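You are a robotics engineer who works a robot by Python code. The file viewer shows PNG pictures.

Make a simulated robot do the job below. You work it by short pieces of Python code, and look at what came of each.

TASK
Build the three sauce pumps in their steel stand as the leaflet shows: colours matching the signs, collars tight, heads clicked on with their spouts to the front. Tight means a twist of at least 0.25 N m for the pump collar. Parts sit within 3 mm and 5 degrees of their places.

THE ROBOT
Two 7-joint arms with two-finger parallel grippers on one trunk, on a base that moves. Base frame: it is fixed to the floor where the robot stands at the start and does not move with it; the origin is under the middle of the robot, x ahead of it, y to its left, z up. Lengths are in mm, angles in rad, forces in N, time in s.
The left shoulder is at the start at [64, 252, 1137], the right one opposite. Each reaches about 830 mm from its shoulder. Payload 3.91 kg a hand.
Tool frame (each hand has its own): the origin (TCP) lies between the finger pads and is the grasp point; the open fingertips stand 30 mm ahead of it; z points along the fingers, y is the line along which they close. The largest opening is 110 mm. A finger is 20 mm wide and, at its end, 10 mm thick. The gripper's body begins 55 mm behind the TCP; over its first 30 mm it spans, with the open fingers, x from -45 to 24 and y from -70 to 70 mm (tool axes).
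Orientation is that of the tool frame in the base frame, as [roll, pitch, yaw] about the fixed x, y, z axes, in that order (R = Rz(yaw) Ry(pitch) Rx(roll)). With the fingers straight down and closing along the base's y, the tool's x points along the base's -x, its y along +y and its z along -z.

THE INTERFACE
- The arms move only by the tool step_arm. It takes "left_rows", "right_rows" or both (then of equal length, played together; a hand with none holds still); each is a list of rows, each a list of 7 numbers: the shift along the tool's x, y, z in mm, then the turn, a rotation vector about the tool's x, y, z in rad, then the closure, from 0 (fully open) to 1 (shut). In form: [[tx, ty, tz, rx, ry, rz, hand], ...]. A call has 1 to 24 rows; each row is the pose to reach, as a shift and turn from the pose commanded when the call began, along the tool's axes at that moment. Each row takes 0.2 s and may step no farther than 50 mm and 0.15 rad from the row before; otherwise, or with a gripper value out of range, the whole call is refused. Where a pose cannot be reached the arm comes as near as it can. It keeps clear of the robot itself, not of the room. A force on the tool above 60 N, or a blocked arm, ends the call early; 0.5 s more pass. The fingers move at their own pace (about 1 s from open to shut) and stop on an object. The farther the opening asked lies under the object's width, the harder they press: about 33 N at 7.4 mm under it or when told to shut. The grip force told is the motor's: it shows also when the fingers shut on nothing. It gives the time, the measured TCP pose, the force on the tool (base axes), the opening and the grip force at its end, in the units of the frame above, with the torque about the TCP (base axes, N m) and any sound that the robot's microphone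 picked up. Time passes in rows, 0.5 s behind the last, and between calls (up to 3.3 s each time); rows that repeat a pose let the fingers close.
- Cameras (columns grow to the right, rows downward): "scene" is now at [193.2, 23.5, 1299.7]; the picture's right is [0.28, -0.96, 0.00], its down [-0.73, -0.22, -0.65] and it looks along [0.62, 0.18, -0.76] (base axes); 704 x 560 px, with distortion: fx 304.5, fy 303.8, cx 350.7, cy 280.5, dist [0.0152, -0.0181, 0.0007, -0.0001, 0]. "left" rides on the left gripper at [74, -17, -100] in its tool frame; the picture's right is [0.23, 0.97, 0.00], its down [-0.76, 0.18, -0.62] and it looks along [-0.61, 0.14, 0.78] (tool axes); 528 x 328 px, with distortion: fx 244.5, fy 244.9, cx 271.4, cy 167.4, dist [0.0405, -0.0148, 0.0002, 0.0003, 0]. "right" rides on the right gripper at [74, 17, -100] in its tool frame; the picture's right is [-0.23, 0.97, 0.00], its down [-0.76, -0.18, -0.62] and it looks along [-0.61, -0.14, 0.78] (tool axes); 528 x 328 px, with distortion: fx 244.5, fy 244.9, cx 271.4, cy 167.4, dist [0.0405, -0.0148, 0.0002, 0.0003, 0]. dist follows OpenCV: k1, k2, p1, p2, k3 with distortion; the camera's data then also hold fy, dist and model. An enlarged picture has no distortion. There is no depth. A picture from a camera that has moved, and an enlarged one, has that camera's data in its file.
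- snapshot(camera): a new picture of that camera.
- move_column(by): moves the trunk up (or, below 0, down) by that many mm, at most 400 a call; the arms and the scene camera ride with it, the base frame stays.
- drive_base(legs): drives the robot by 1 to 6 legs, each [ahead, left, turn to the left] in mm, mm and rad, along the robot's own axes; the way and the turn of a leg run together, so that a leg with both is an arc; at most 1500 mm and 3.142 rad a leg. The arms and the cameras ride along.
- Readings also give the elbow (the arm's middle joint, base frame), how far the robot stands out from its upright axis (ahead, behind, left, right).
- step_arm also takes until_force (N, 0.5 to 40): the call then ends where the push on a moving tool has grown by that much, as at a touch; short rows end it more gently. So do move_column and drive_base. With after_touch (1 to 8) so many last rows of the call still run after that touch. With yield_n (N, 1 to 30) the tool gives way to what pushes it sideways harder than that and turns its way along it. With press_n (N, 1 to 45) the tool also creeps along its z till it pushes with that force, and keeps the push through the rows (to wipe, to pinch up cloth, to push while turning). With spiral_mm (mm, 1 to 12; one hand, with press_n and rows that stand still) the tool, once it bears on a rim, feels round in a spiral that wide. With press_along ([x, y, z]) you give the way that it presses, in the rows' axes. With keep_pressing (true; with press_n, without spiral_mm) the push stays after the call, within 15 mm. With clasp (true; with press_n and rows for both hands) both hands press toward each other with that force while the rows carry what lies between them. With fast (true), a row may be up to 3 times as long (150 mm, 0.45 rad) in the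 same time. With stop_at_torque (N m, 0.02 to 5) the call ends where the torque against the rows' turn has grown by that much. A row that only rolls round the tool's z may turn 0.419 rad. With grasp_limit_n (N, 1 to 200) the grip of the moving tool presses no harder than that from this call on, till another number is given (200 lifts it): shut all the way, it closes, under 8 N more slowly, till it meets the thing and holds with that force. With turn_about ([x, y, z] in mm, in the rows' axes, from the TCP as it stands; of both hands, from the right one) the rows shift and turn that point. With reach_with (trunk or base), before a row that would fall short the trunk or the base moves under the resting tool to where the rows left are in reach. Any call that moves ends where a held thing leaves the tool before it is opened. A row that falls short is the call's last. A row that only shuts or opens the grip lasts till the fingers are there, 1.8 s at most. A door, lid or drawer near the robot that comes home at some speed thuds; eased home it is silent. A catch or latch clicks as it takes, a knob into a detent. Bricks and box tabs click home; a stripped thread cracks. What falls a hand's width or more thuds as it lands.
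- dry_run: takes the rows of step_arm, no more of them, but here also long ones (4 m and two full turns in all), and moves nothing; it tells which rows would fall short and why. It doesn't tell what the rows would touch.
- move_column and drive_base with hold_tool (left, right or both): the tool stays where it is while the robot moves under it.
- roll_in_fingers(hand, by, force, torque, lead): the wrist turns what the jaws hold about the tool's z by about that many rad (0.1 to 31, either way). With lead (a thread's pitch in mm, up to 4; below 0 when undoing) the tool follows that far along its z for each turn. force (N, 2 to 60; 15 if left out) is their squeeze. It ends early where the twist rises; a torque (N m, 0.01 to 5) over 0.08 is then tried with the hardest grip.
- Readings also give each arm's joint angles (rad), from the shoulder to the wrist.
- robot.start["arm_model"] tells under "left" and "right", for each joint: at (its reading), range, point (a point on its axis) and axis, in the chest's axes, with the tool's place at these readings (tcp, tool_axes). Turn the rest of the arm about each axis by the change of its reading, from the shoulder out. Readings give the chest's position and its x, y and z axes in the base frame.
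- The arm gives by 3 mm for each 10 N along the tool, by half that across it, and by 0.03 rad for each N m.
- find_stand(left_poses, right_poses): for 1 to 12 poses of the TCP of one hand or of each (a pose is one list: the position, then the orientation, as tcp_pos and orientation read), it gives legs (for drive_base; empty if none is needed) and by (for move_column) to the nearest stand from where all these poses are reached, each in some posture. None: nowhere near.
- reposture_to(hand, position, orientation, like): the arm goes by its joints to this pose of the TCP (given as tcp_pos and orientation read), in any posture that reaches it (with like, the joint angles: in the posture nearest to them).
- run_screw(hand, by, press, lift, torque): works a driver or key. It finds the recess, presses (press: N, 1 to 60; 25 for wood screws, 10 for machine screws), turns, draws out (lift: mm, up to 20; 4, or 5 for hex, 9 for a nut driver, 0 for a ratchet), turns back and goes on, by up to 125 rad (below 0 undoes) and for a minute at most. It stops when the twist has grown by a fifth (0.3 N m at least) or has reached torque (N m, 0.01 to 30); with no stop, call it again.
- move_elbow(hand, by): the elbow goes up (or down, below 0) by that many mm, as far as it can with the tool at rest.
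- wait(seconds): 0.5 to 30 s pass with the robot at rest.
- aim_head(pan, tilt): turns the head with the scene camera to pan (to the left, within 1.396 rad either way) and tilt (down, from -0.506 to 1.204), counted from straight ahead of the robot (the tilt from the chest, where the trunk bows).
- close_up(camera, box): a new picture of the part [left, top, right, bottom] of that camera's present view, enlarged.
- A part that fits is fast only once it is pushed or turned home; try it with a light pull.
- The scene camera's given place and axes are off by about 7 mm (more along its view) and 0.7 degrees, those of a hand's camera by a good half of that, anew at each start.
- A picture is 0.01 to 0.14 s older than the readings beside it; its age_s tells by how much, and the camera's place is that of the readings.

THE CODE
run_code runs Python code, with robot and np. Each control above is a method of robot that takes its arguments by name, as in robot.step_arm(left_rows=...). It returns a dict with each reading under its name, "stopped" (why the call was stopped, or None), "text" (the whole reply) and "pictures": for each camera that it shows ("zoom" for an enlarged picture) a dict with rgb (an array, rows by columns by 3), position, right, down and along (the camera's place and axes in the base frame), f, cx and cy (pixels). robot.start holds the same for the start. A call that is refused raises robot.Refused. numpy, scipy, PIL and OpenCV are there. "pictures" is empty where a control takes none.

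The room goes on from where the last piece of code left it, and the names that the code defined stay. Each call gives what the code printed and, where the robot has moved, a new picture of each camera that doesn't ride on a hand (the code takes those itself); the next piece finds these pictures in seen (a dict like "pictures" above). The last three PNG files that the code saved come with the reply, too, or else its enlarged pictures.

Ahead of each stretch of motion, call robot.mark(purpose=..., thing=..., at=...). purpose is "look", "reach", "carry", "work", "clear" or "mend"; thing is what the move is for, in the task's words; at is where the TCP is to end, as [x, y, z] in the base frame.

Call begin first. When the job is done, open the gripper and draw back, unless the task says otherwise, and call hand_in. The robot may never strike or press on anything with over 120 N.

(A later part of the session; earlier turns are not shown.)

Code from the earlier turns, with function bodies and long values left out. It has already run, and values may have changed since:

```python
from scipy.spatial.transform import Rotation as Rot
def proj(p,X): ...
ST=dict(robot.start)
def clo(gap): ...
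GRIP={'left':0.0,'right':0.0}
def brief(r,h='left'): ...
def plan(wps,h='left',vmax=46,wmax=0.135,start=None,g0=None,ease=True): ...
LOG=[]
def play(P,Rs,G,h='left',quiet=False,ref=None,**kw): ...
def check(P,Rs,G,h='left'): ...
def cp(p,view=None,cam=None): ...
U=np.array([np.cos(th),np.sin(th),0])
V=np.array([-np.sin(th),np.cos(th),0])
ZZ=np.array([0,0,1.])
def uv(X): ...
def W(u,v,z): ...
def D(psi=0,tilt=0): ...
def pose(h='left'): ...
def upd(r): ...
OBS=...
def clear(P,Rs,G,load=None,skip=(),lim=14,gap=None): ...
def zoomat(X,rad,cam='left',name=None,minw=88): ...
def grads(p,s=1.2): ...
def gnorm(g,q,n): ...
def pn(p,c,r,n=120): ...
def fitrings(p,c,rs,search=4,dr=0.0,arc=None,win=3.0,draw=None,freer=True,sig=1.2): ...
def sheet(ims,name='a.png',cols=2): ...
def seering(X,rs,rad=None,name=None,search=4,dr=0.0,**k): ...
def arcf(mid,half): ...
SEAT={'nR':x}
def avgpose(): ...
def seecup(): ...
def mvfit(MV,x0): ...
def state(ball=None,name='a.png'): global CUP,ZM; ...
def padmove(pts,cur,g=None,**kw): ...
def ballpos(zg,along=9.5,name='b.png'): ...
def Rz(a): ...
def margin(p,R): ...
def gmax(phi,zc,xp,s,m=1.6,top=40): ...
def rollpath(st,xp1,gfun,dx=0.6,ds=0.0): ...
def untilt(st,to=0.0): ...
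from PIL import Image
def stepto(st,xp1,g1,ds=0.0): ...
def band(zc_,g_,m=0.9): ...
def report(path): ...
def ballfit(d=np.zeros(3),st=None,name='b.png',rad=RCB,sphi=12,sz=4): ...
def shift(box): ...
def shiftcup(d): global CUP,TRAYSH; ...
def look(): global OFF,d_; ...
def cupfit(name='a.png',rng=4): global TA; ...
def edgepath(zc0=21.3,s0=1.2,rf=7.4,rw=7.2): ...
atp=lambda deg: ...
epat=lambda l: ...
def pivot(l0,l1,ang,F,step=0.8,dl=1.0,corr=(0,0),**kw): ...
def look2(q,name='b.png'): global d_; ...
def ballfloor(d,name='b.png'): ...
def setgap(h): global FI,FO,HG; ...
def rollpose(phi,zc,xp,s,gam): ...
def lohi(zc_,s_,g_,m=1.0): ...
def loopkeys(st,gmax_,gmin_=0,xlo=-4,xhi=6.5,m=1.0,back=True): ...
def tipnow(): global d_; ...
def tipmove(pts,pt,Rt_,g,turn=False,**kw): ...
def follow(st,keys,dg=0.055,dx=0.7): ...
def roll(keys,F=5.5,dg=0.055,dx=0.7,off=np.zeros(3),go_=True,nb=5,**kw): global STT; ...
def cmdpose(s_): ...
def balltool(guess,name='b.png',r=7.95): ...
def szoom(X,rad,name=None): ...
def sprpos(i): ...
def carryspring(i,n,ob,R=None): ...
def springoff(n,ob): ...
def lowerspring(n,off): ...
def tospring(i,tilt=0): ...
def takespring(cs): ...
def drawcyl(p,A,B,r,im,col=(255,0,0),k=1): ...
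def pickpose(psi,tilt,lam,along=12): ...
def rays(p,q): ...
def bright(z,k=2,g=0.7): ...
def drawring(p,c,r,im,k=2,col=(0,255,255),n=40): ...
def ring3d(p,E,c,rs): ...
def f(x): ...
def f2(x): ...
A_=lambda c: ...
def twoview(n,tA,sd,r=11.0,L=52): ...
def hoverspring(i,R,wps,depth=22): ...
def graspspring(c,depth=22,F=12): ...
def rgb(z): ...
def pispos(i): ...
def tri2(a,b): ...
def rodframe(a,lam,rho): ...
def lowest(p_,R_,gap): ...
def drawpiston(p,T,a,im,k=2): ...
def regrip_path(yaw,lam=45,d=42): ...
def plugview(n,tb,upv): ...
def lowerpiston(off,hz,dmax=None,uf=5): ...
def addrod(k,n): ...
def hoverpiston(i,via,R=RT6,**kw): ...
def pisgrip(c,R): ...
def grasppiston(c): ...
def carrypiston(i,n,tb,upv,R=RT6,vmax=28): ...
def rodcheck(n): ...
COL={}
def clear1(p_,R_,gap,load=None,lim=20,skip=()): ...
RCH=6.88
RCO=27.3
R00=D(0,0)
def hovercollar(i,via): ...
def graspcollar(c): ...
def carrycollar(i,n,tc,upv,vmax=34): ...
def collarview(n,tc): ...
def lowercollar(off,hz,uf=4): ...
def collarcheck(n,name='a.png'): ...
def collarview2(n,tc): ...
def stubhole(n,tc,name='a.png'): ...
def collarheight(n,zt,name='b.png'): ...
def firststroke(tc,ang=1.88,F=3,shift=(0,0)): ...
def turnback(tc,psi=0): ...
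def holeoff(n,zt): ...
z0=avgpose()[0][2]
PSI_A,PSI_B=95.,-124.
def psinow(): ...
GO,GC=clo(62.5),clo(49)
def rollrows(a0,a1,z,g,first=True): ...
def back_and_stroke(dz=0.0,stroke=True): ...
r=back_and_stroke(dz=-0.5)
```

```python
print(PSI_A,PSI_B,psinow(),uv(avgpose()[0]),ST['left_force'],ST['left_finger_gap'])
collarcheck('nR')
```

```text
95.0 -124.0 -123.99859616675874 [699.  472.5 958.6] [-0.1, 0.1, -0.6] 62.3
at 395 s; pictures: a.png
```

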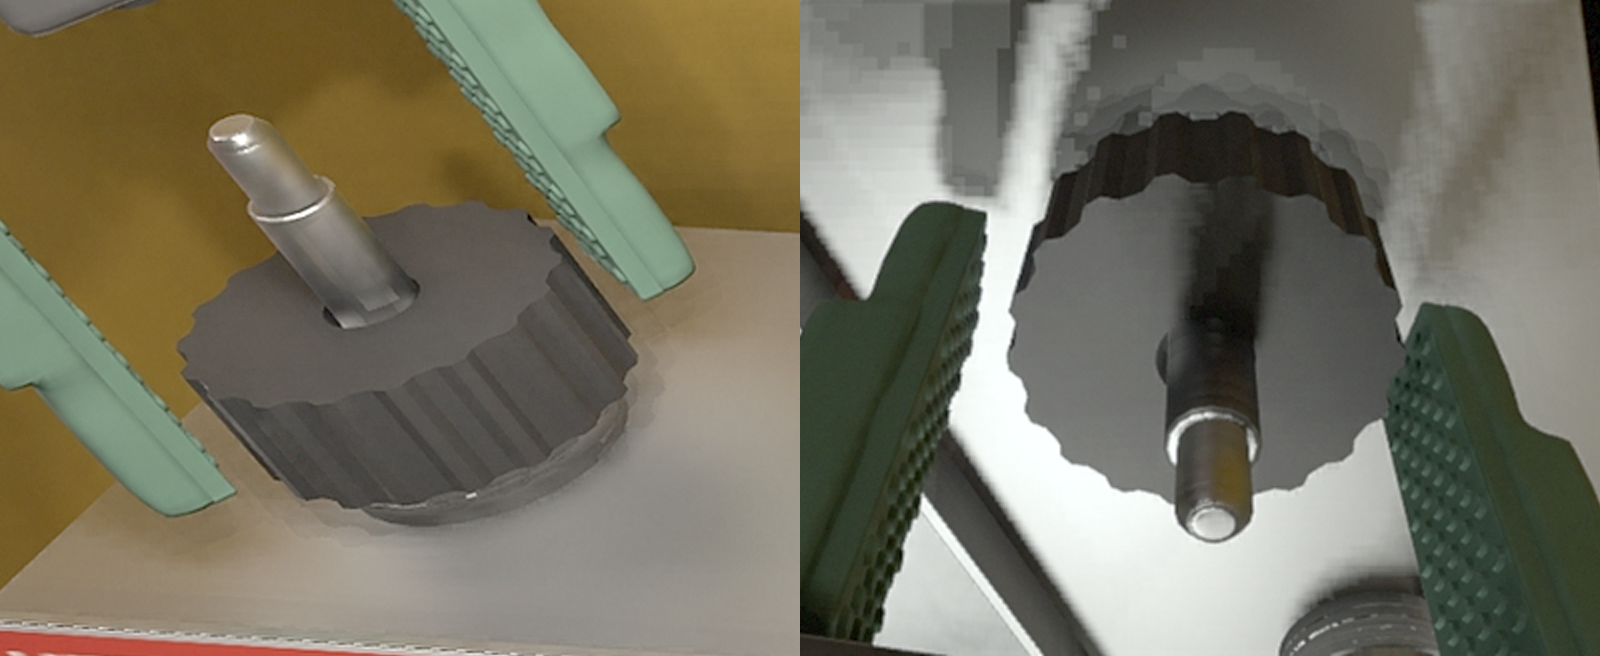

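```python
p1,R1=avgpose();z=zoomat(SEAT['nR']*[1,1,0]+940*ZZ,36);p=cp(z,cam='left')
im=bright(z,2,0.6)
for zt,col in ((943.1,(0,255,255)),):
    c=W(700.7,473,zt);drawring(p,c,RCO,im,n=72,col=col);drawring(p,c,RCH,im,col=col);drawring(p,c-20*ZZ,RCO,im,n=72,col=(255,255,0))
drawring(p,W(700.7,473,961.7),5.7,im,col=(255,0,0));drawring(p,W(700.7,473,975.7),3.5,im,col=(255,0,0))
Image.fromarray(im).save('a.png');print(R1.T@(W(700.7,473,943)-p1), pose()[0],ST['left_tcp_pos'], np.degrees(uv(R1[:,2]*100)[:2]/100))
```

```text
[ 1.37432575  1.13163969 15.61767824] [607.82392265 586.37340027 959.14237313] [605.9, 586.0, 958.1] [-0.11459156 -0.05729578]
at 395 s; pictures: a.png
```

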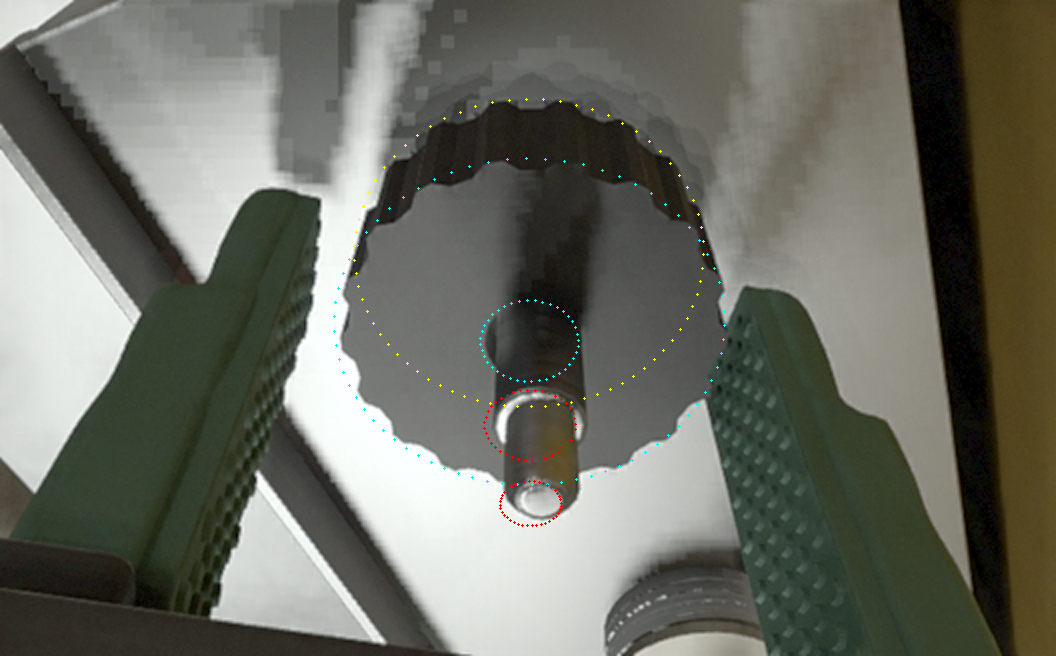

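```python
def stroke2(AX,ztcp,stroke=True,k=0.8,tq=0.18):
    """open hand: turn back while centring on the axis AX at height ztcp; close, one stroke, open"""
    p1,R1=avgpose();s=R1.T@(np.r_[AX[:2],ztcp]-p1);sx,sy,dz=float(k*s[0]),float(k*s[1]),float(s[2])
    a=np.radians(psinow()-PSI_A);span=np.radians(PSI_A-PSI_B);lead=3*span/6.283
    rows=rollrows(0,a,dz,GO)
    if stroke: rows+=[[0,0,dz,0,0,float(a),GC]]+rollrows(a,a+span,dz+lead/2,GC)+[[0,0,float(dz+lead/2),0,0,float(a+span),GO]]
    for r_ in rows: r_[0],r_[1]=sx,sy
    assert len(rows)<=24,len(rows)
    r=upd(robot.step_arm(left_rows=rows,**({'stop_at_torque':tq} if stroke else {})));GRIP['left']=GO;LOG.append(r);brief(r);print('   shift',np.round([sx,sy,dz],1),'psi',round(psinow(),1),'tcp',uv(avgpose()[0]));return r
AXR=W(700.8,473,0)
robot.mark(purpose='work',thing='collar',at=(AXR+957*ZZ).round().tolist())
r=stroke2(AXR,958.0,k=0.9)
collarcheck('nR')
```

```text
t 400.2 stop None pos [609.3, 586.5, 956.8] ori [-3.141, 0.001, 1.151] F [0.4, 0.0, -0.2] T [0.02, 0.03, 0.01] gap 62.6 gf 0.1
   q [1.682, 1.079, -0.915, 0.932, 1.23, -1.749, -2.222] elbow [319.2, 488.4, 1098.1]
   >> left joints allow a turn about the tool's z of: [0.698, -5.236]
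   shift [1.3 1.1 0.6] psi -124.0 tcp [701.6 472.9 956.7]
at 400 s; pictures: scene, a.png
```

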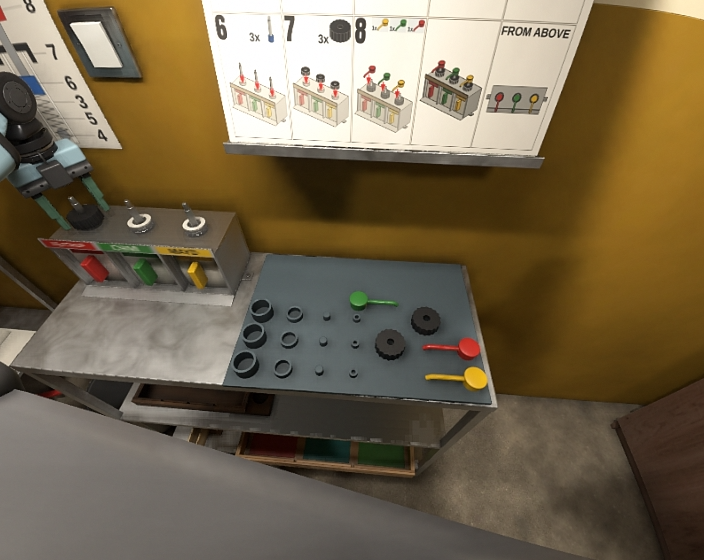

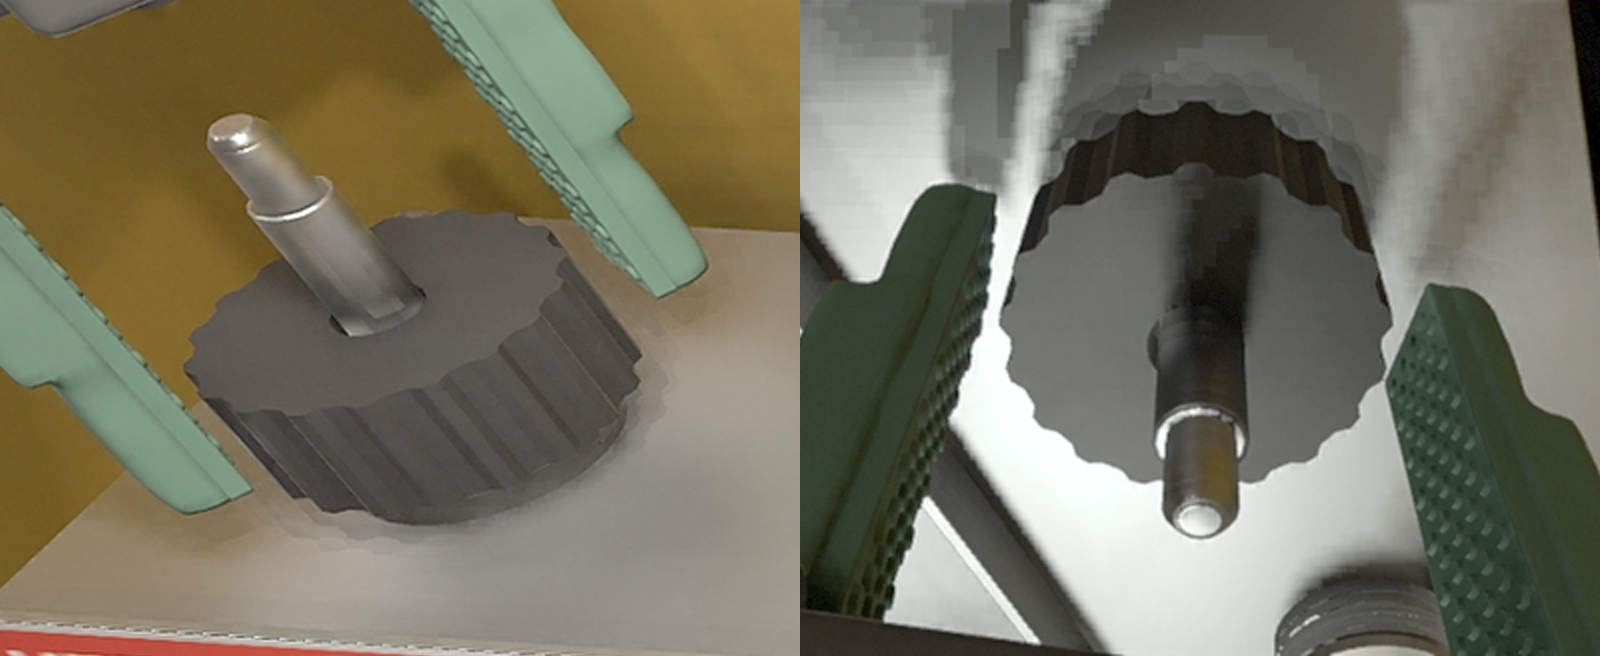

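```python
r=stroke2(AXR,956.0,k=0.7)
def coltop(n,AX,zt,name='a.png'):
    z=zoomat(AX+(zt-3)*ZZ,36);p=cp(z,cam='left');im=bright(z,2,0.6);c=AX+zt*ZZ
    drawring(p,c,RCO,im,n=72);drawring(p,c,RCH,im);drawring(p,c-20.5*ZZ,RCO,im,n=72,col=(255,255,0))
    zs,ps=szoom(AX+930*ZZ,40);im2=bright(zs,2,0.6);c_=(proj(ps,AX+935*ZZ)[0]*2).astype(int)
    drawring(ps,c,RCO,im2,n=72);drawring(ps,c,RCH,im2)
    sheet([im2[max(0,c_[1]-328):c_[1]+328,max(0,c_[0]-400):c_[0]+400],im[:,128:928]],name=name)
coltop('nR',AXR,939.5)
```

```text
t 405.6 stop None pos [608.3, 585.7, 955.9] ori [3.14, -0.003, 1.148] F [-0.1, 0.1, 0.0] T [-0.03, 0.02, -0.02] gap 62.6 gf 0.1
   q [1.676, 1.084, -0.929, 0.939, 1.239, -1.737, -2.218] elbow [316.7, 489.2, 1104.7]
   >> left joints allow a turn about the tool's z of: [0.698, -5.236]
   shift [-0.3 -0.5  0.7] psi -124.1 tcp [700.5 472.9 956.3]
at 406 s; pictures: scene, a.png
```

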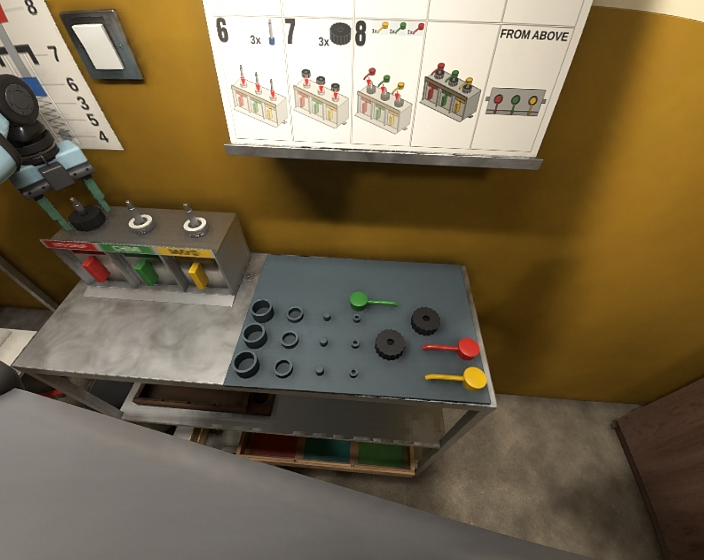

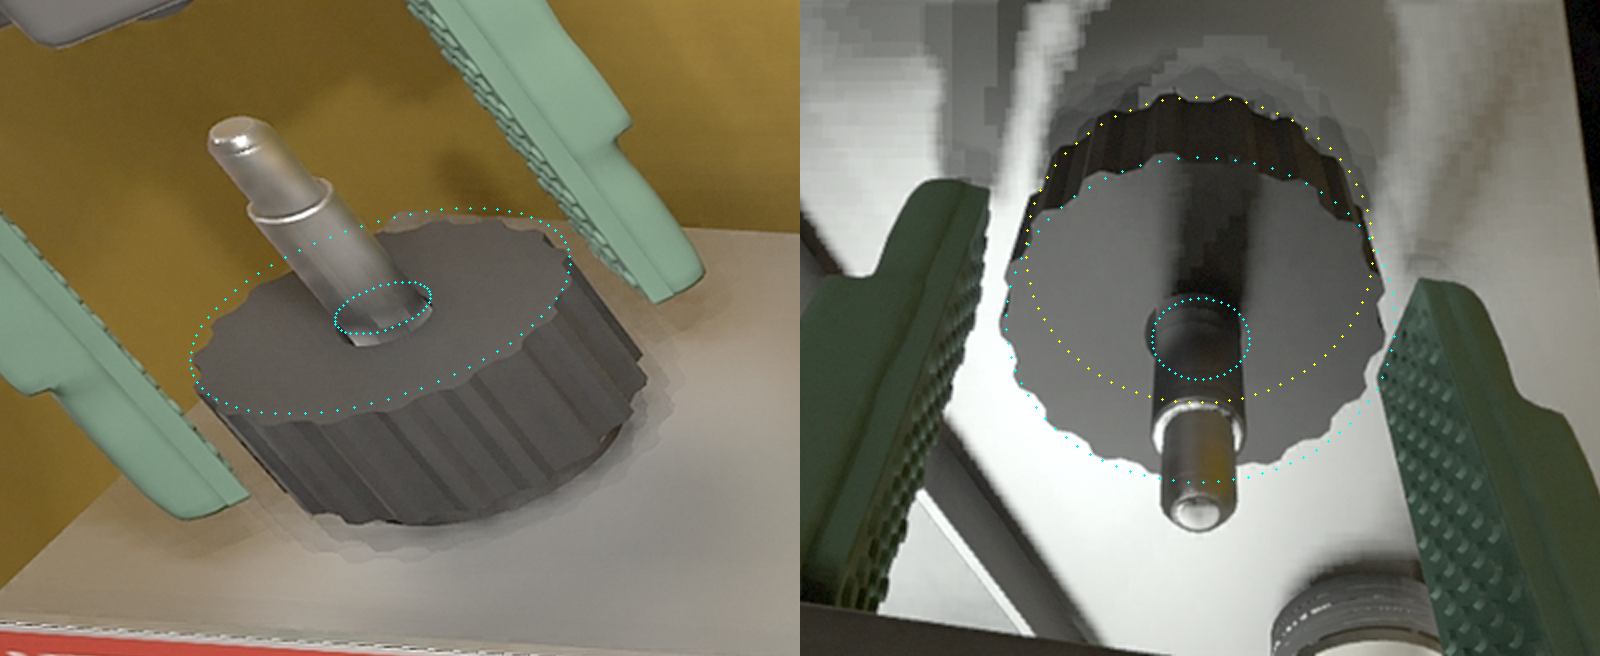

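```python
r=stroke2(AXR,955.3,stroke=False,k=0.6)
def finishroll(by=3.8,tq=0.4):
    assert psinow()-np.degrees(by)>-128
    r=upd(robot.roll_in_fingers(hand='left',by=by,force=15,torque=tq,lead=3.0));LOG.append(r);GRIP['left']=clo(ST['left_finger_gap']);brief(r);print('   psi',round(psinow(),1),'tcp',uv(avgpose()[0]));return r
r=finishroll()
coltop('nR',AXR,937.5)
```

```text
t 408.0 stop None pos [608.2, 588.3, 954.8] ori [3.139, 0.002, -1.305] F [0.0, -0.6, -0.3] T [0.03, -0.01, 0.0] gap 62.6 gf 0.0
   q [1.583, 1.037, -0.7, 0.935, 1.094, -1.812, 1.578] elbow [322.8, 484.4, 1087.9]
   >> left joints allow a turn about the tool's z of: [4.538, -1.396]
   shift [0.1 0.1 1. ] psi 95.3 tcp [700.8 473.7 954.6]
t 416.2 stop None pos [607.8, 586.0, 952.7] ori [-3.141, -0.002, 1.171] F [-0.2, 0.3, 0.1] T [0.0, -0.04, 0.03] gap 68.9 gf 0.1
   q [1.55, 1.026, -0.641, 0.944, 1.058, -1.822, -2.231] elbow [324.3, 482.5, 1079.2]
   >> fingers rolled: 3.805 | strokes: 2
   psi -122.8 tcp [700.4 472.4 952.9]
at 416 s; pictures: scene, a.png
```

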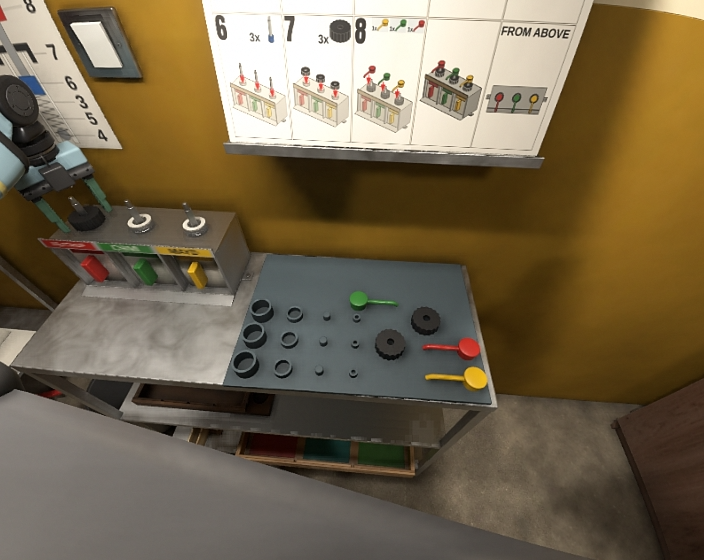

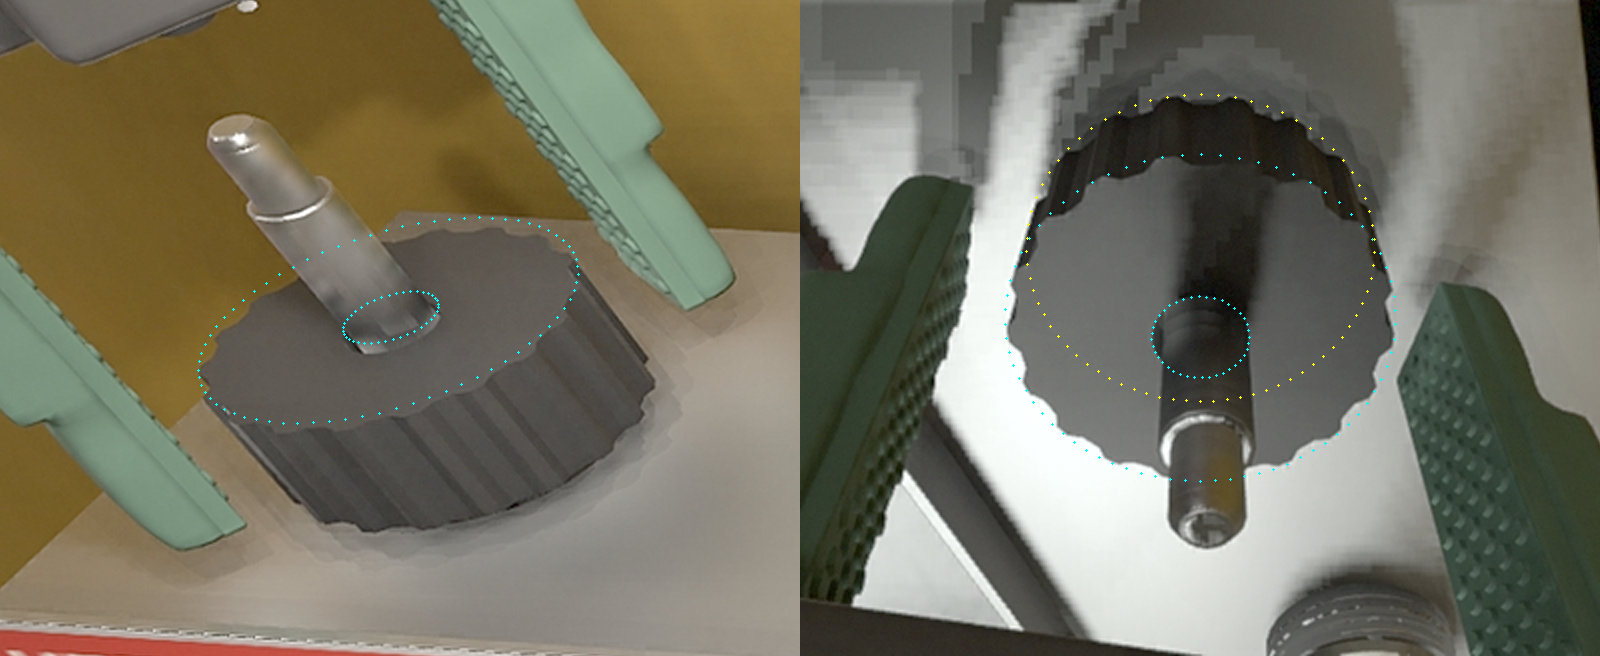

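```python
r=stroke2(AXR,952.6,stroke=False,k=0.6)
r=finishroll()
coltop('nR',AXR,935.5)
```

```text
t 418.6 stop None pos [607.6, 587.0, 952.8] ori [3.139, -0.002, -1.305] F [-0.8, -0.2, 0.2] T [-0.03, 0.02, -0.05] gap 61.8 gf 0.0
   q [1.435, 0.845, -0.133, 0.937, 0.609, -1.983, 1.421] elbow [349.7, 456.4, 1040.0]
   >> left joints allow a turn about the tool's z of: [4.538, -1.571]
   shift [0.5 0.  0.3] psi 95.3 tcp [700.5 472.8 952.5]
t 431.0 stop the twist at the wrist rose to the torque asked for pos [607.6, 587.0, 952.6] ori [-3.141, 0.008, -1.648] F [0.5, 1.0, -0.7] T [0.02, 0.01, -0.02] gap 68.3 gf 0.0
   q [1.431, 0.866, -0.178, 0.949, 0.654, -1.967, 1.103] elbow [342.6, 457.9, 1043.8]
   >> fingers rolled: 0.209 | strokes: 2 | stopped: the twist at the wrist rose to the torque asked for
   psi 75.7 tcp [699.9 472.7 953.2]
at 431 s; pictures: scene, a.png
```

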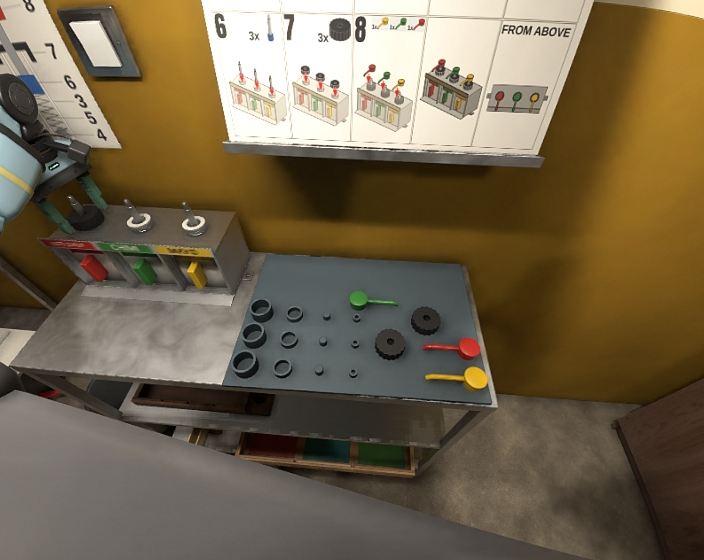

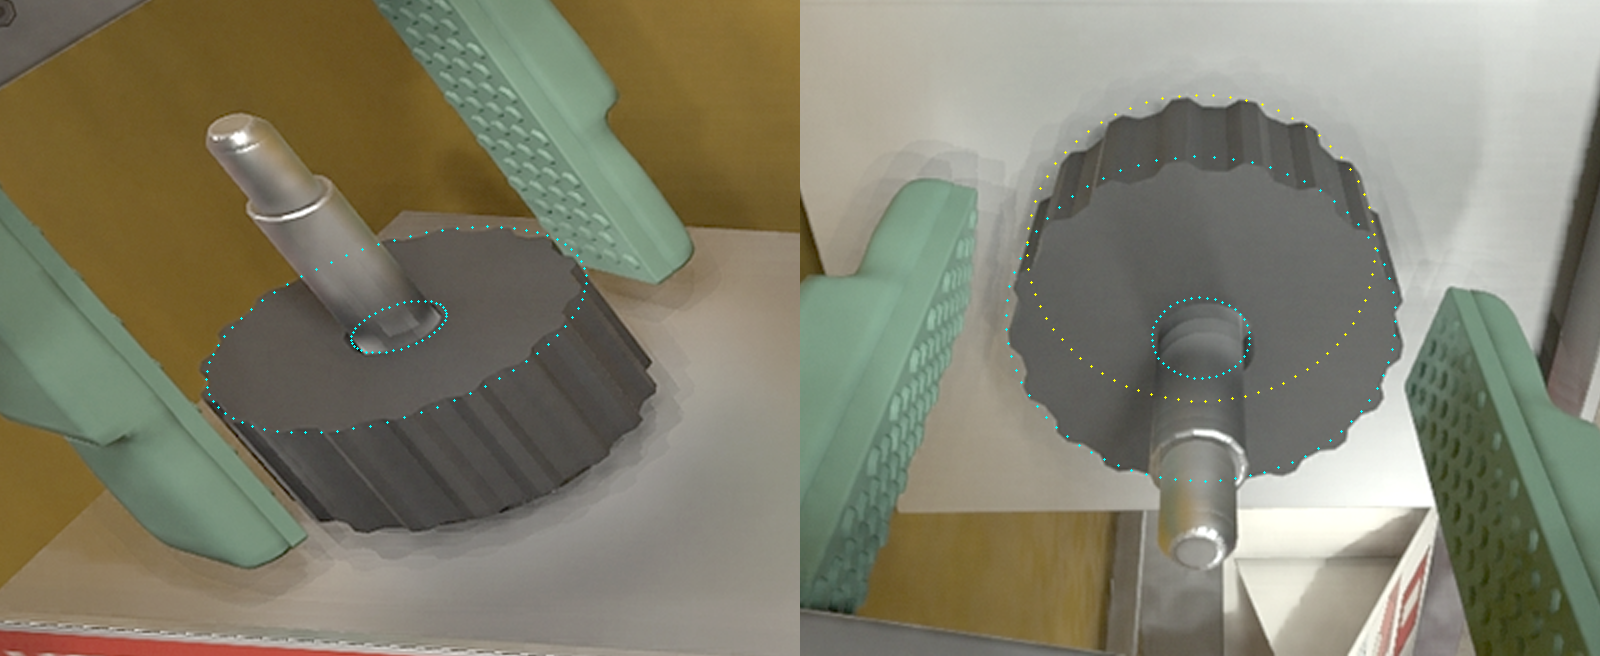

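```python
zs,ps=szoom(W(650,365,860),130);Image.fromarray(bright(zs,2,0.7)).save('a.png')
zs2,ps2=szoom(W(560,-170,800),130);im=bright(zs2,2,0.7)
for i in (1,2):
    c,rr,_,res=fitrings(ps2,COL[i],[RCH],search=4,freer=False);print(i,uv(COL[i]),uv(c),res);drawring(ps2,c,RCH,im);drawring(ps2,c,RCO,im,n=72)
Image.fromarray(im).save('b.png')
print({k:v for k,v in OBS.items() if k in('rod0','rod1','rod2','neck0','neck1','neck2','col1','hG','spG','stand','sign','ledge')})
```

```text
1 [ 540.6 -128.6  808. ] [ 540.7 -128.5  808. ] 0.13721123326272888
2 [ 597.6 -198.9  808. ] [ 597.7 -198.8  808. ] 0.15004425770895446
{'ledge': ('b', 658, 790, -302, 133, 1088, 1420), 'stand': ('b', 638, 759, 201, 528, 780, 914), 'sign': ('b', 634, 638, 199, 530, 906, 929), 'neck0': ('c', 699, 256.7, 21.5, 900, 930), 'neck1': ('c', 699.5, 365, 21.5, 900, 930), 'neck2': ('c', 699.5, 472.4, 21.5, 900, 930), 'col1': ('c', np.float64(540.6), np.float64(-128.6), 27.5, 780, 808.5), 'hG': ('c', 636, -63.5, 17.5, 780, 810), 'rod2': ('c', np.float64(700.8), np.float64(473.1), 6, 925, 977), 'rod1': ('c', np.float64(699.6), np.float64(364.7), 6, 925, 977), 'rod0': ('c', np.float64(700.0), np.float64(255.9), 6, 925, 977), 'spG': ('b', 626, 640, -146, -80, 780, 808)}
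at 431 s; pictures: a.png, b.png
```

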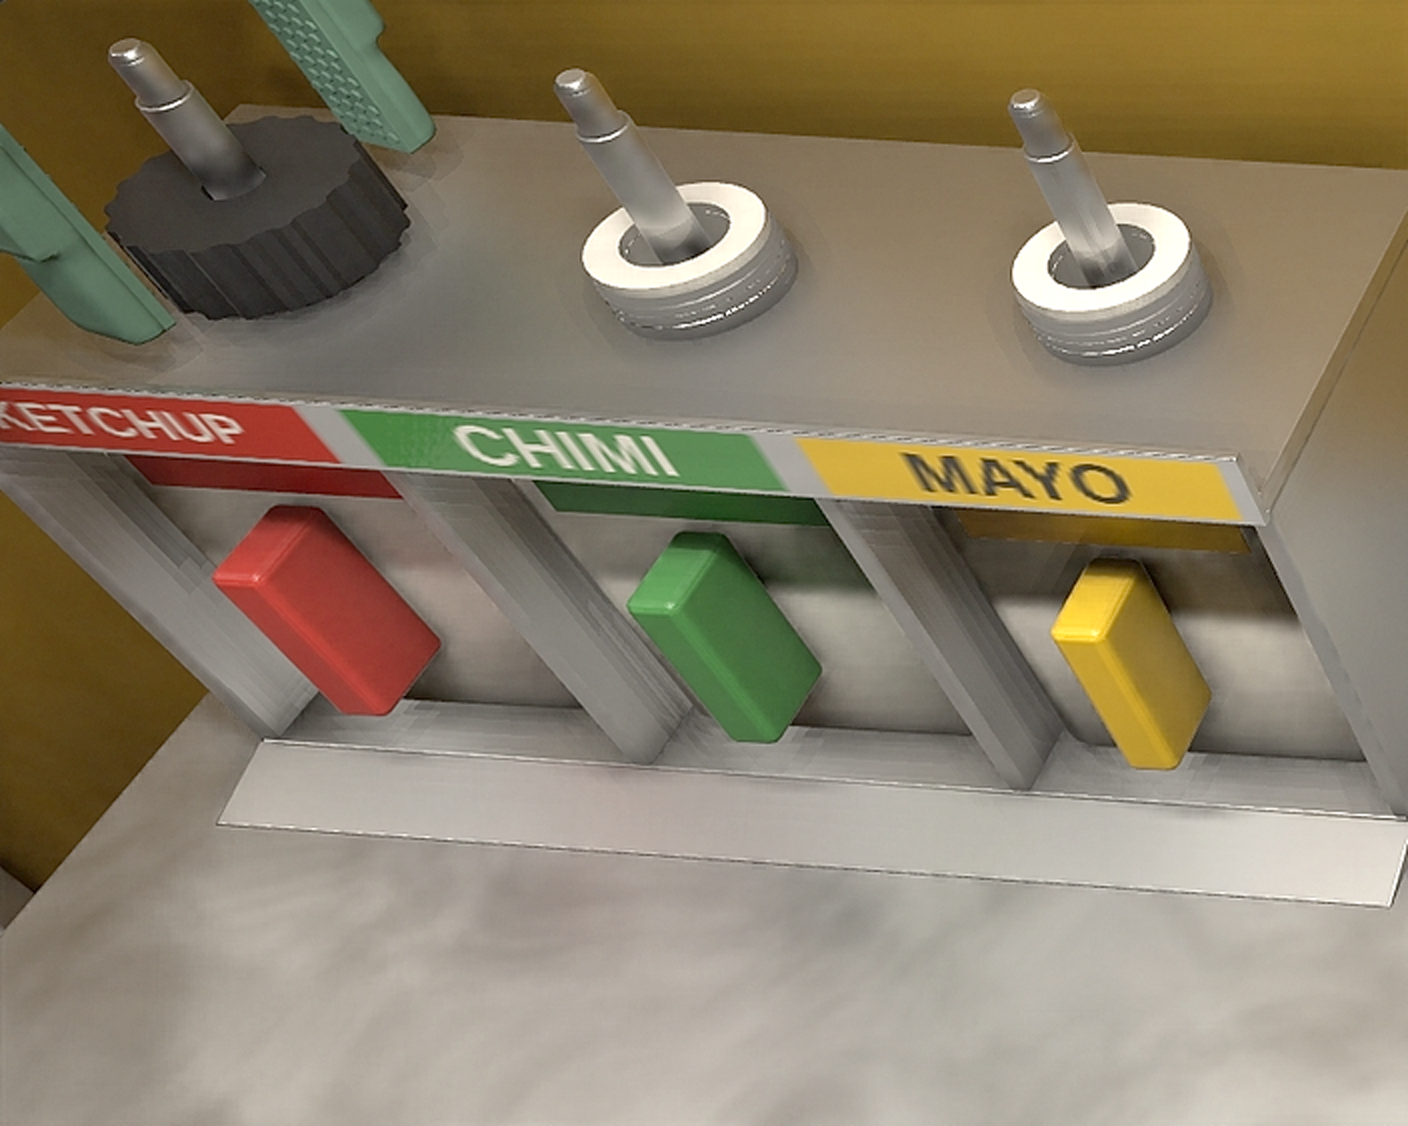

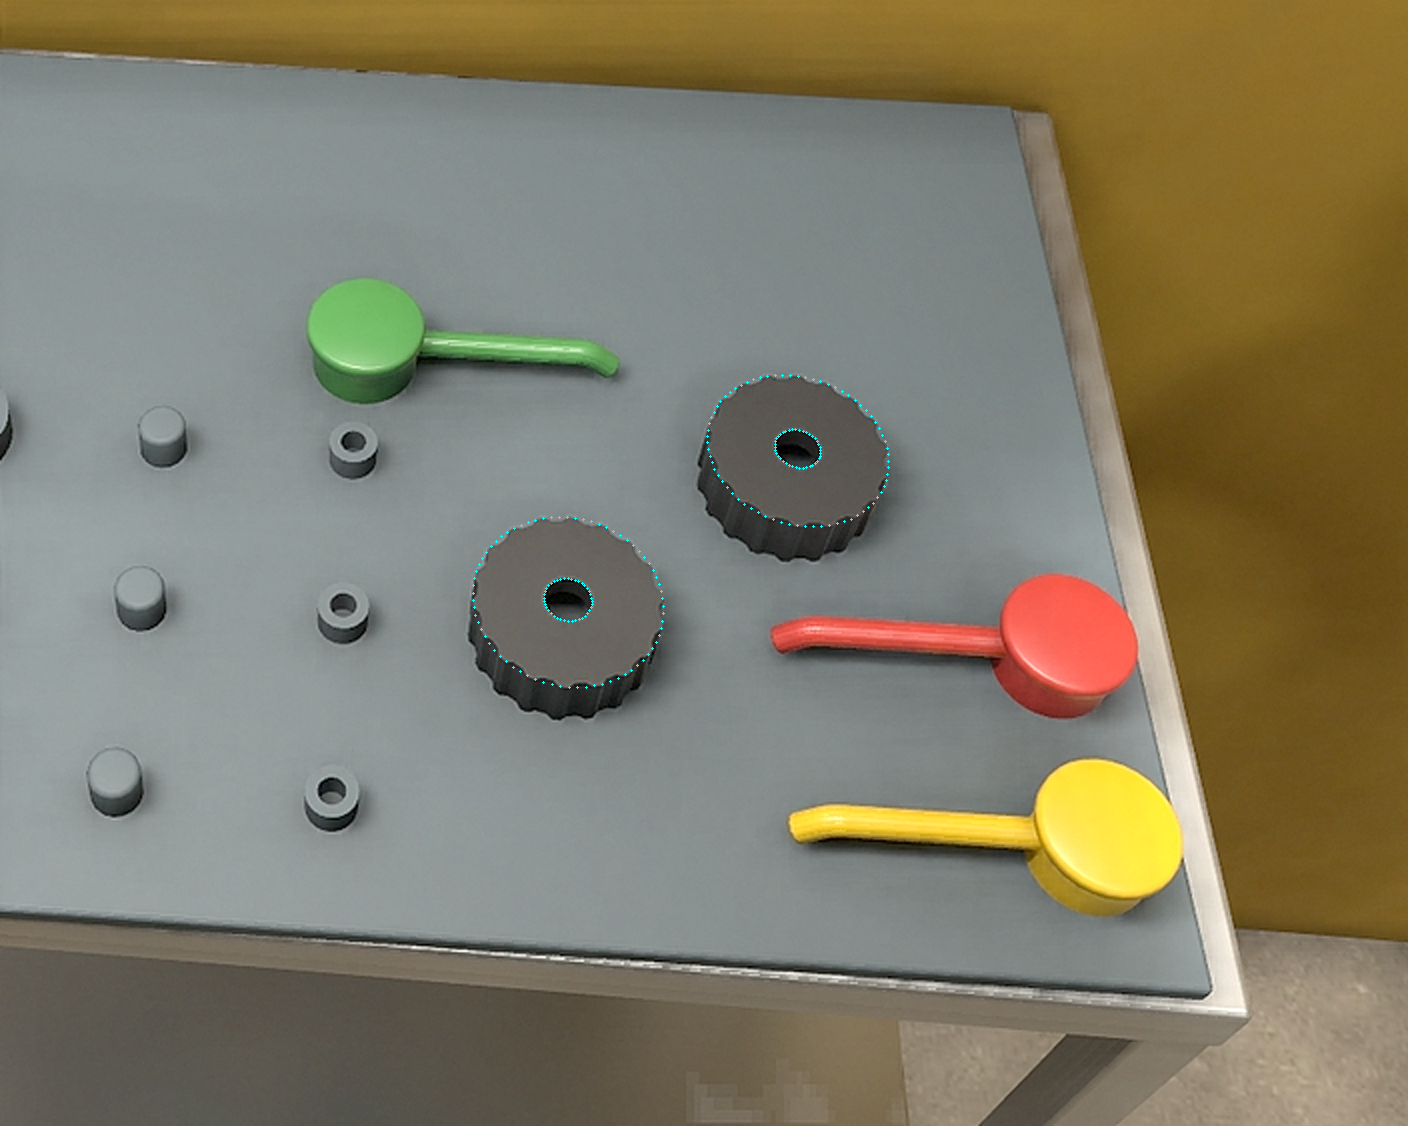

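```python
OBS['cR']=('c',700.8,473,27.5,912,937)
via=[(W(698,467,982),D(72,0),None),(W(676,436,1013),D(52,0),None),(W(600,335,1005),D(20,0),None),(W(560,150,935),R00,None),(W(545,-60,878),None,None)]
ref=avgpose();P,Rs,G=plan(via+[(COL[1]+37*ZZ,R00,clo(68))],vmax=47,wmax=0.14,start=ref);print(clear(P,Rs,G,lim=20),check(P,Rs,G),len(P))
```

```text
({('finger', 'stand'): (18.0, 0), ('finger', 'sign'): (16.5, 0), ('finger', 'neck2'): (12.6, 0), ('finger', 'cR'): (5.8, 0), ('finger', 'rod1'): (16.0, 4), ('finger', 'col1'): (9.2, 18), ('finger', 'post1'): (17.6, 18), ('finger', 'spR'): (15.1, 18)}, 'wrist dist', 381, 594) every row is in reach 19
at 431 s; pictures: scene
```

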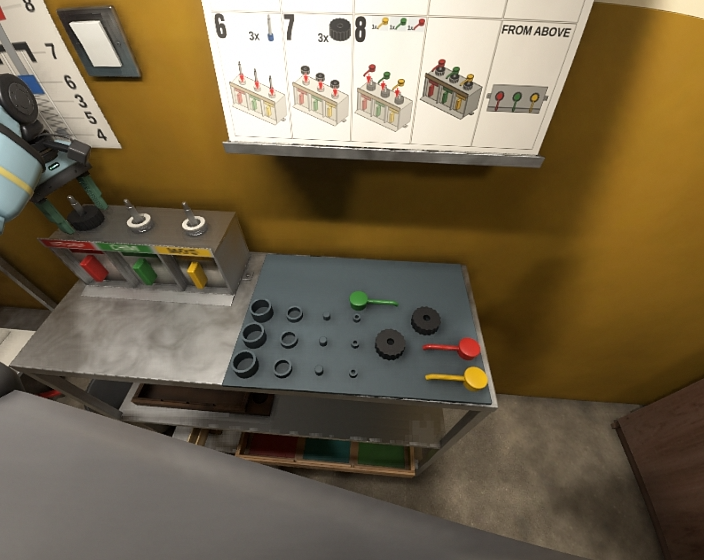

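```python
via=[(W(698,467,982),D(72,0),None),(W(674,438,1014),D(52,0),None),(W(597,335,1007),D(20,0),None),(W(560,150,935),R00,None),(W(545,-60,878),None,None)]
c=hovercollar(1,via)
```

```text
({('finger', 'neck2'): (12.6, 0), ('finger', 'cR'): (5.8, 0), ('finger', 'col1'): (9.2, 18)}, 'wrist dist', 381, 594) 19
t 435.3 stop None pos [553.5, -32.9, 844.3] ori [3.141, 0.002, -2.971] F [-0.1, -0.3, -0.4] T [-0.01, -0.02, -0.03] gap 68.3 gf 0.0
   q [1.566, 0.227, -1.323, 1.616, 1.122, -1.716, 1.471] elbow [446.4, 253.4, 1005.1]
   >> left joints allow a turn about the tool's z of: [4.538, -1.745]
ring [ 539.6 -129.6  808. ] [6.88] 0.06 [115]
[ 539.  -128.5  844.4]
at 435 s; pictures: scene, a.png
```

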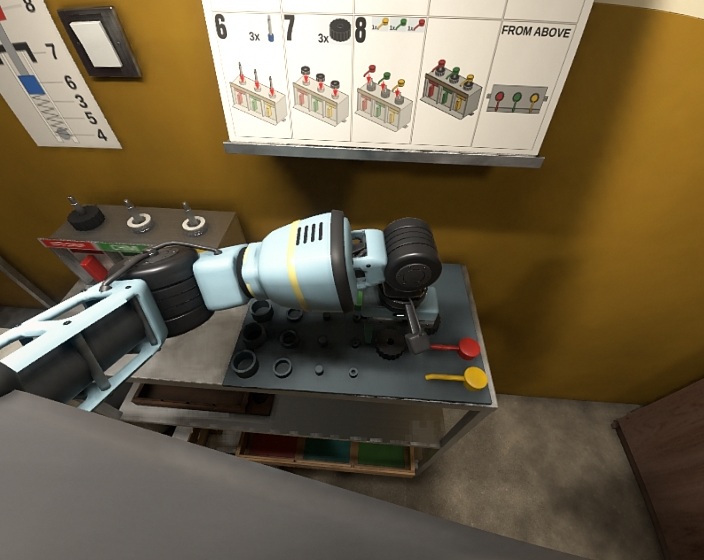

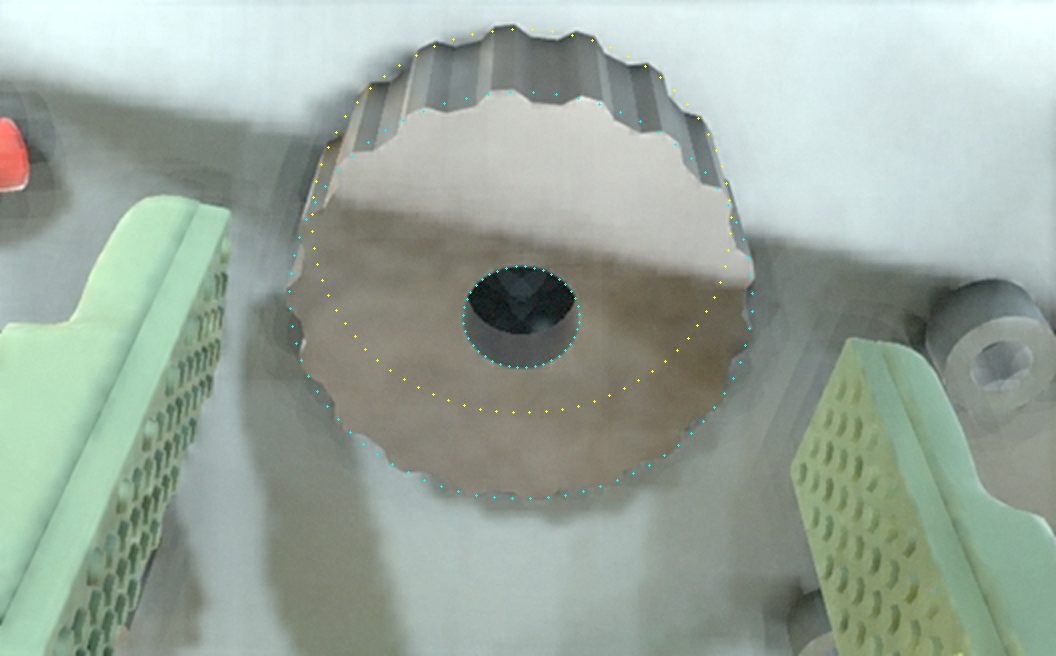

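```python
tc,upv=graspcollar(c)
```

```text
t 437.0 stop None pos [554.2, -34.4, 824.8] ori [-3.134, 0.001, -2.971] F [0.2, -0.6, 0.7] T [0.08, 0.0, 0.05] gap 53.9 gf 33.2
   q [1.536, 0.225, -1.337, 1.592, 1.093, -1.676, 1.454] elbow [439.2, 253.0, 993.5]
   >> left joints allow a turn about the tool's z of: [4.538, -1.745]
ring [ 540.9 -129.9  808. ] [6.88] 0.07 [115]
hole in tool [ 0.34  0.09 17.51] up [-0.004 -0.006 -1.   ]
at 437 s; pictures: scene, c.png
```

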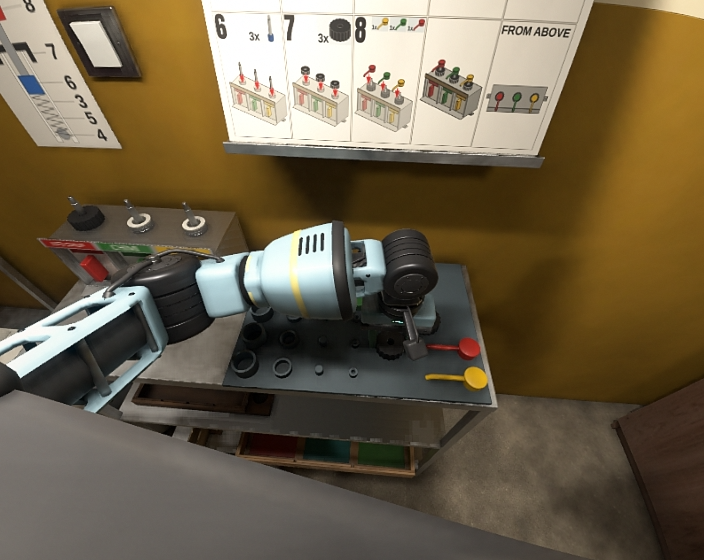

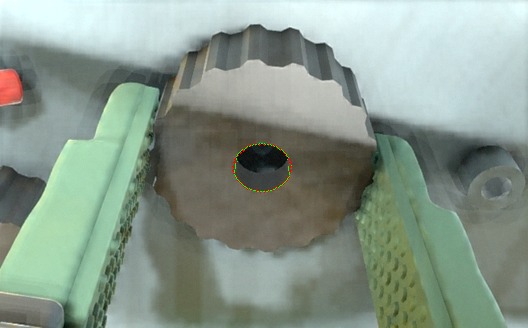

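```python
for n in ('nG','nY'):
    res={}
    for ps_ in range(-130,101,10):
        for zt in (952,964):
            for k,v in clear1(SEAT[n]*[1,1,0]+zt*ZZ,D(ps_,0),68,lim=30,skip=('stand','sign','neck0','neck1','rod0','rod1')).items():
                if v<res.get(k,(99,))[0]: res[k]=(v,ps_,zt)
    print(n,res)
carrycollar(1,'nG',tc,upv)
off,hz,cn=collarview('nG',tc)
```

```text
nG {('body', 'wall'): (21.6, -110, 952), ('cam', 'wall'): (10.8, -130, 952), ('wrist', 'switch'): (16.4, -130, 952)}
nY {('body', 'wall'): (21.3, -110, 952), ('cam', 'wall'): (10.4, -130, 952), ('wrist', 'switch'): (17.1, -50, 952), ('cam', 'ledge'): (17.3, 90, 964)}
20 ({('finger', 'post1'): (17.3, 0), ('finger', 'spR'): (19.2, 0), ('load', 'rod1'): (5.5, 19), ('wrist', 'switch'): (17.2, 19)}, 'wrist dist', 378, 556) every row is in reach
t 441.5 stop None pos [626.7, 479.0, 1020.3] ori [3.138, -0.002, -2.964] F [-0.1, -1.0, -0.7] T [-0.03, -0.01, 0.02] gap 53.9 gf 33.1
   q [1.822, 1.054, -1.012, 1.237, 1.339, -1.895, 0.295] elbow [331.6, 484.2, 1118.0]
   >> left joints allow a turn about the tool's z of: [3.316, -2.618]
ring [ 699.5  364.4 1002.2] [6.88] 0.09 [118]
ring [699.4 363.7 928.7] [20.37 12.5 ] 0.03 [41, 23]
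hole in tool [ 0.21  0.16 17.51] collar - neck [0.1 0.7 0. ] bottom above flange 53.5 lean [-0.11  0.17]
at 441 s; pictures: scene, a.png
```

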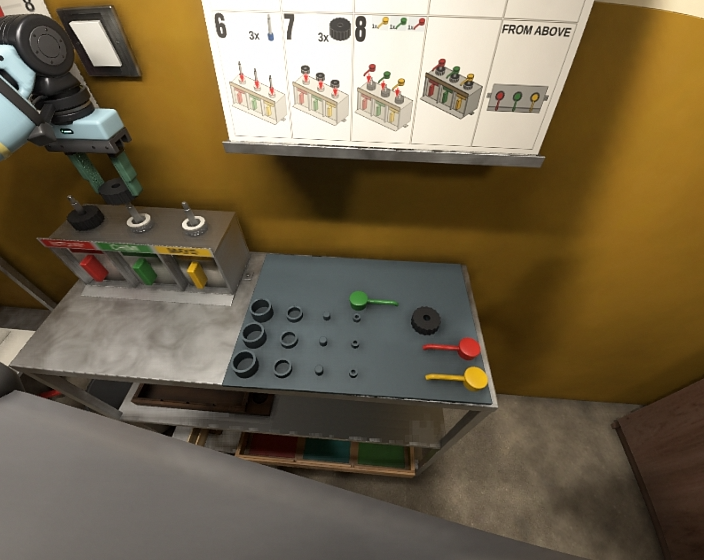

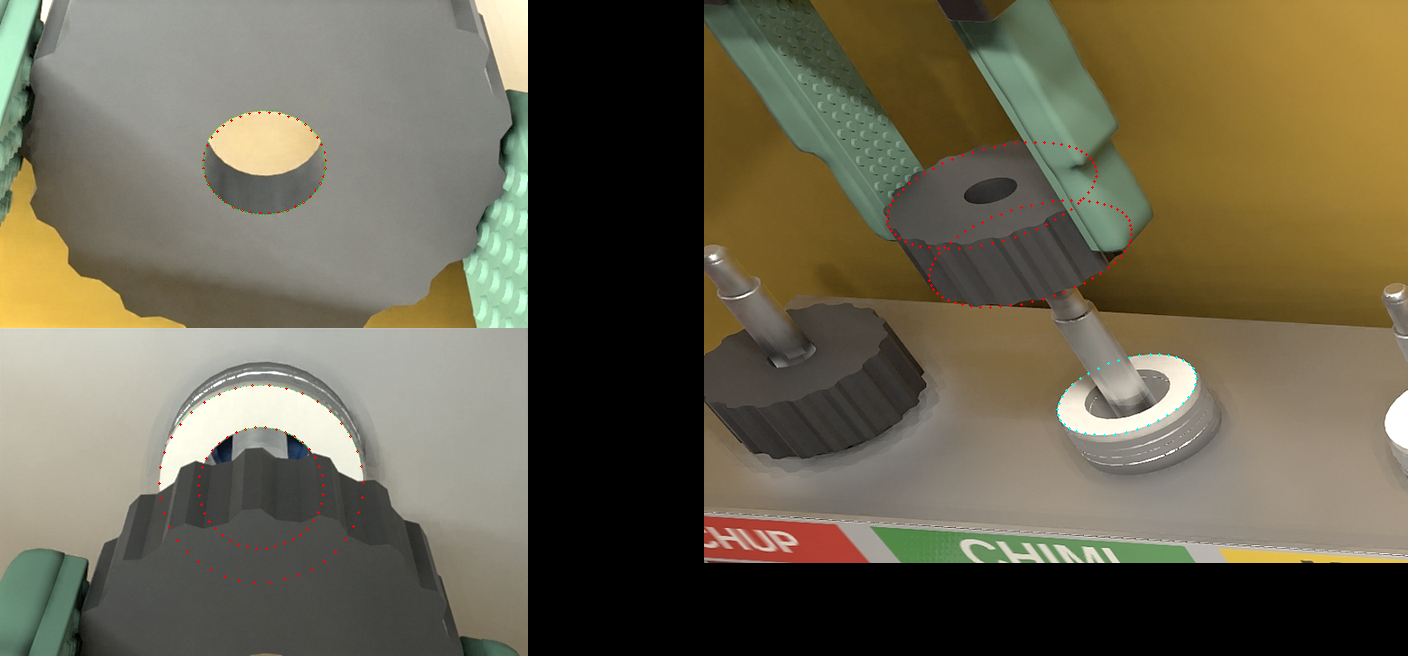

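```python
def lowerpart(off,hz,to=24.5,uf=4):
    p0,R0=pose();q=p0-off*[1,1,0];d=hz-to;ds=np.r_[4,np.linspace(4,d,int(np.ceil((d-4)/5))+1)[1:]]
    P=np.array([q-x_*ZZ for x_ in ds]);robot.mark(purpose='carry',thing='collar',at=(q-(hz+2)*ZZ).round().tolist())
    r=play(P,np.array([R0]*len(P)),np.ones(len(P)),until_force=uf);h=avgpose()[0][2]-p0[2]+hz;print('bottom now',round(h,1),'from the flange top');return h
h=lowerpart(off*0,hz)
x=stubhole('nG',tc)
```

```text
t 443.4 stop None pos [626.3, 480.3, 990.7] ori [3.138, -0.002, -2.964] F [0.0, 0.1, -1.3] T [0.01, -0.01, 0.04] gap 53.9 gf 32.8
   q [1.758, 1.065, -1.014, 1.253, 1.337, -1.834, 0.298] elbow [326.2, 487.4, 1107.3]
   >> left joints allow a turn about the tool's z of: [3.316, -2.793]
bottom now 24.9 from the flange top
  view [-0.8 -0.8  1.7] [2.73] 0.05 0.03
  view [-1.9 -2.5  1.7] [3.01] 0.09 0.08
stub - hole [ 0.11 -0.52  0.22]
at 443 s; pictures: scene, a.png
```

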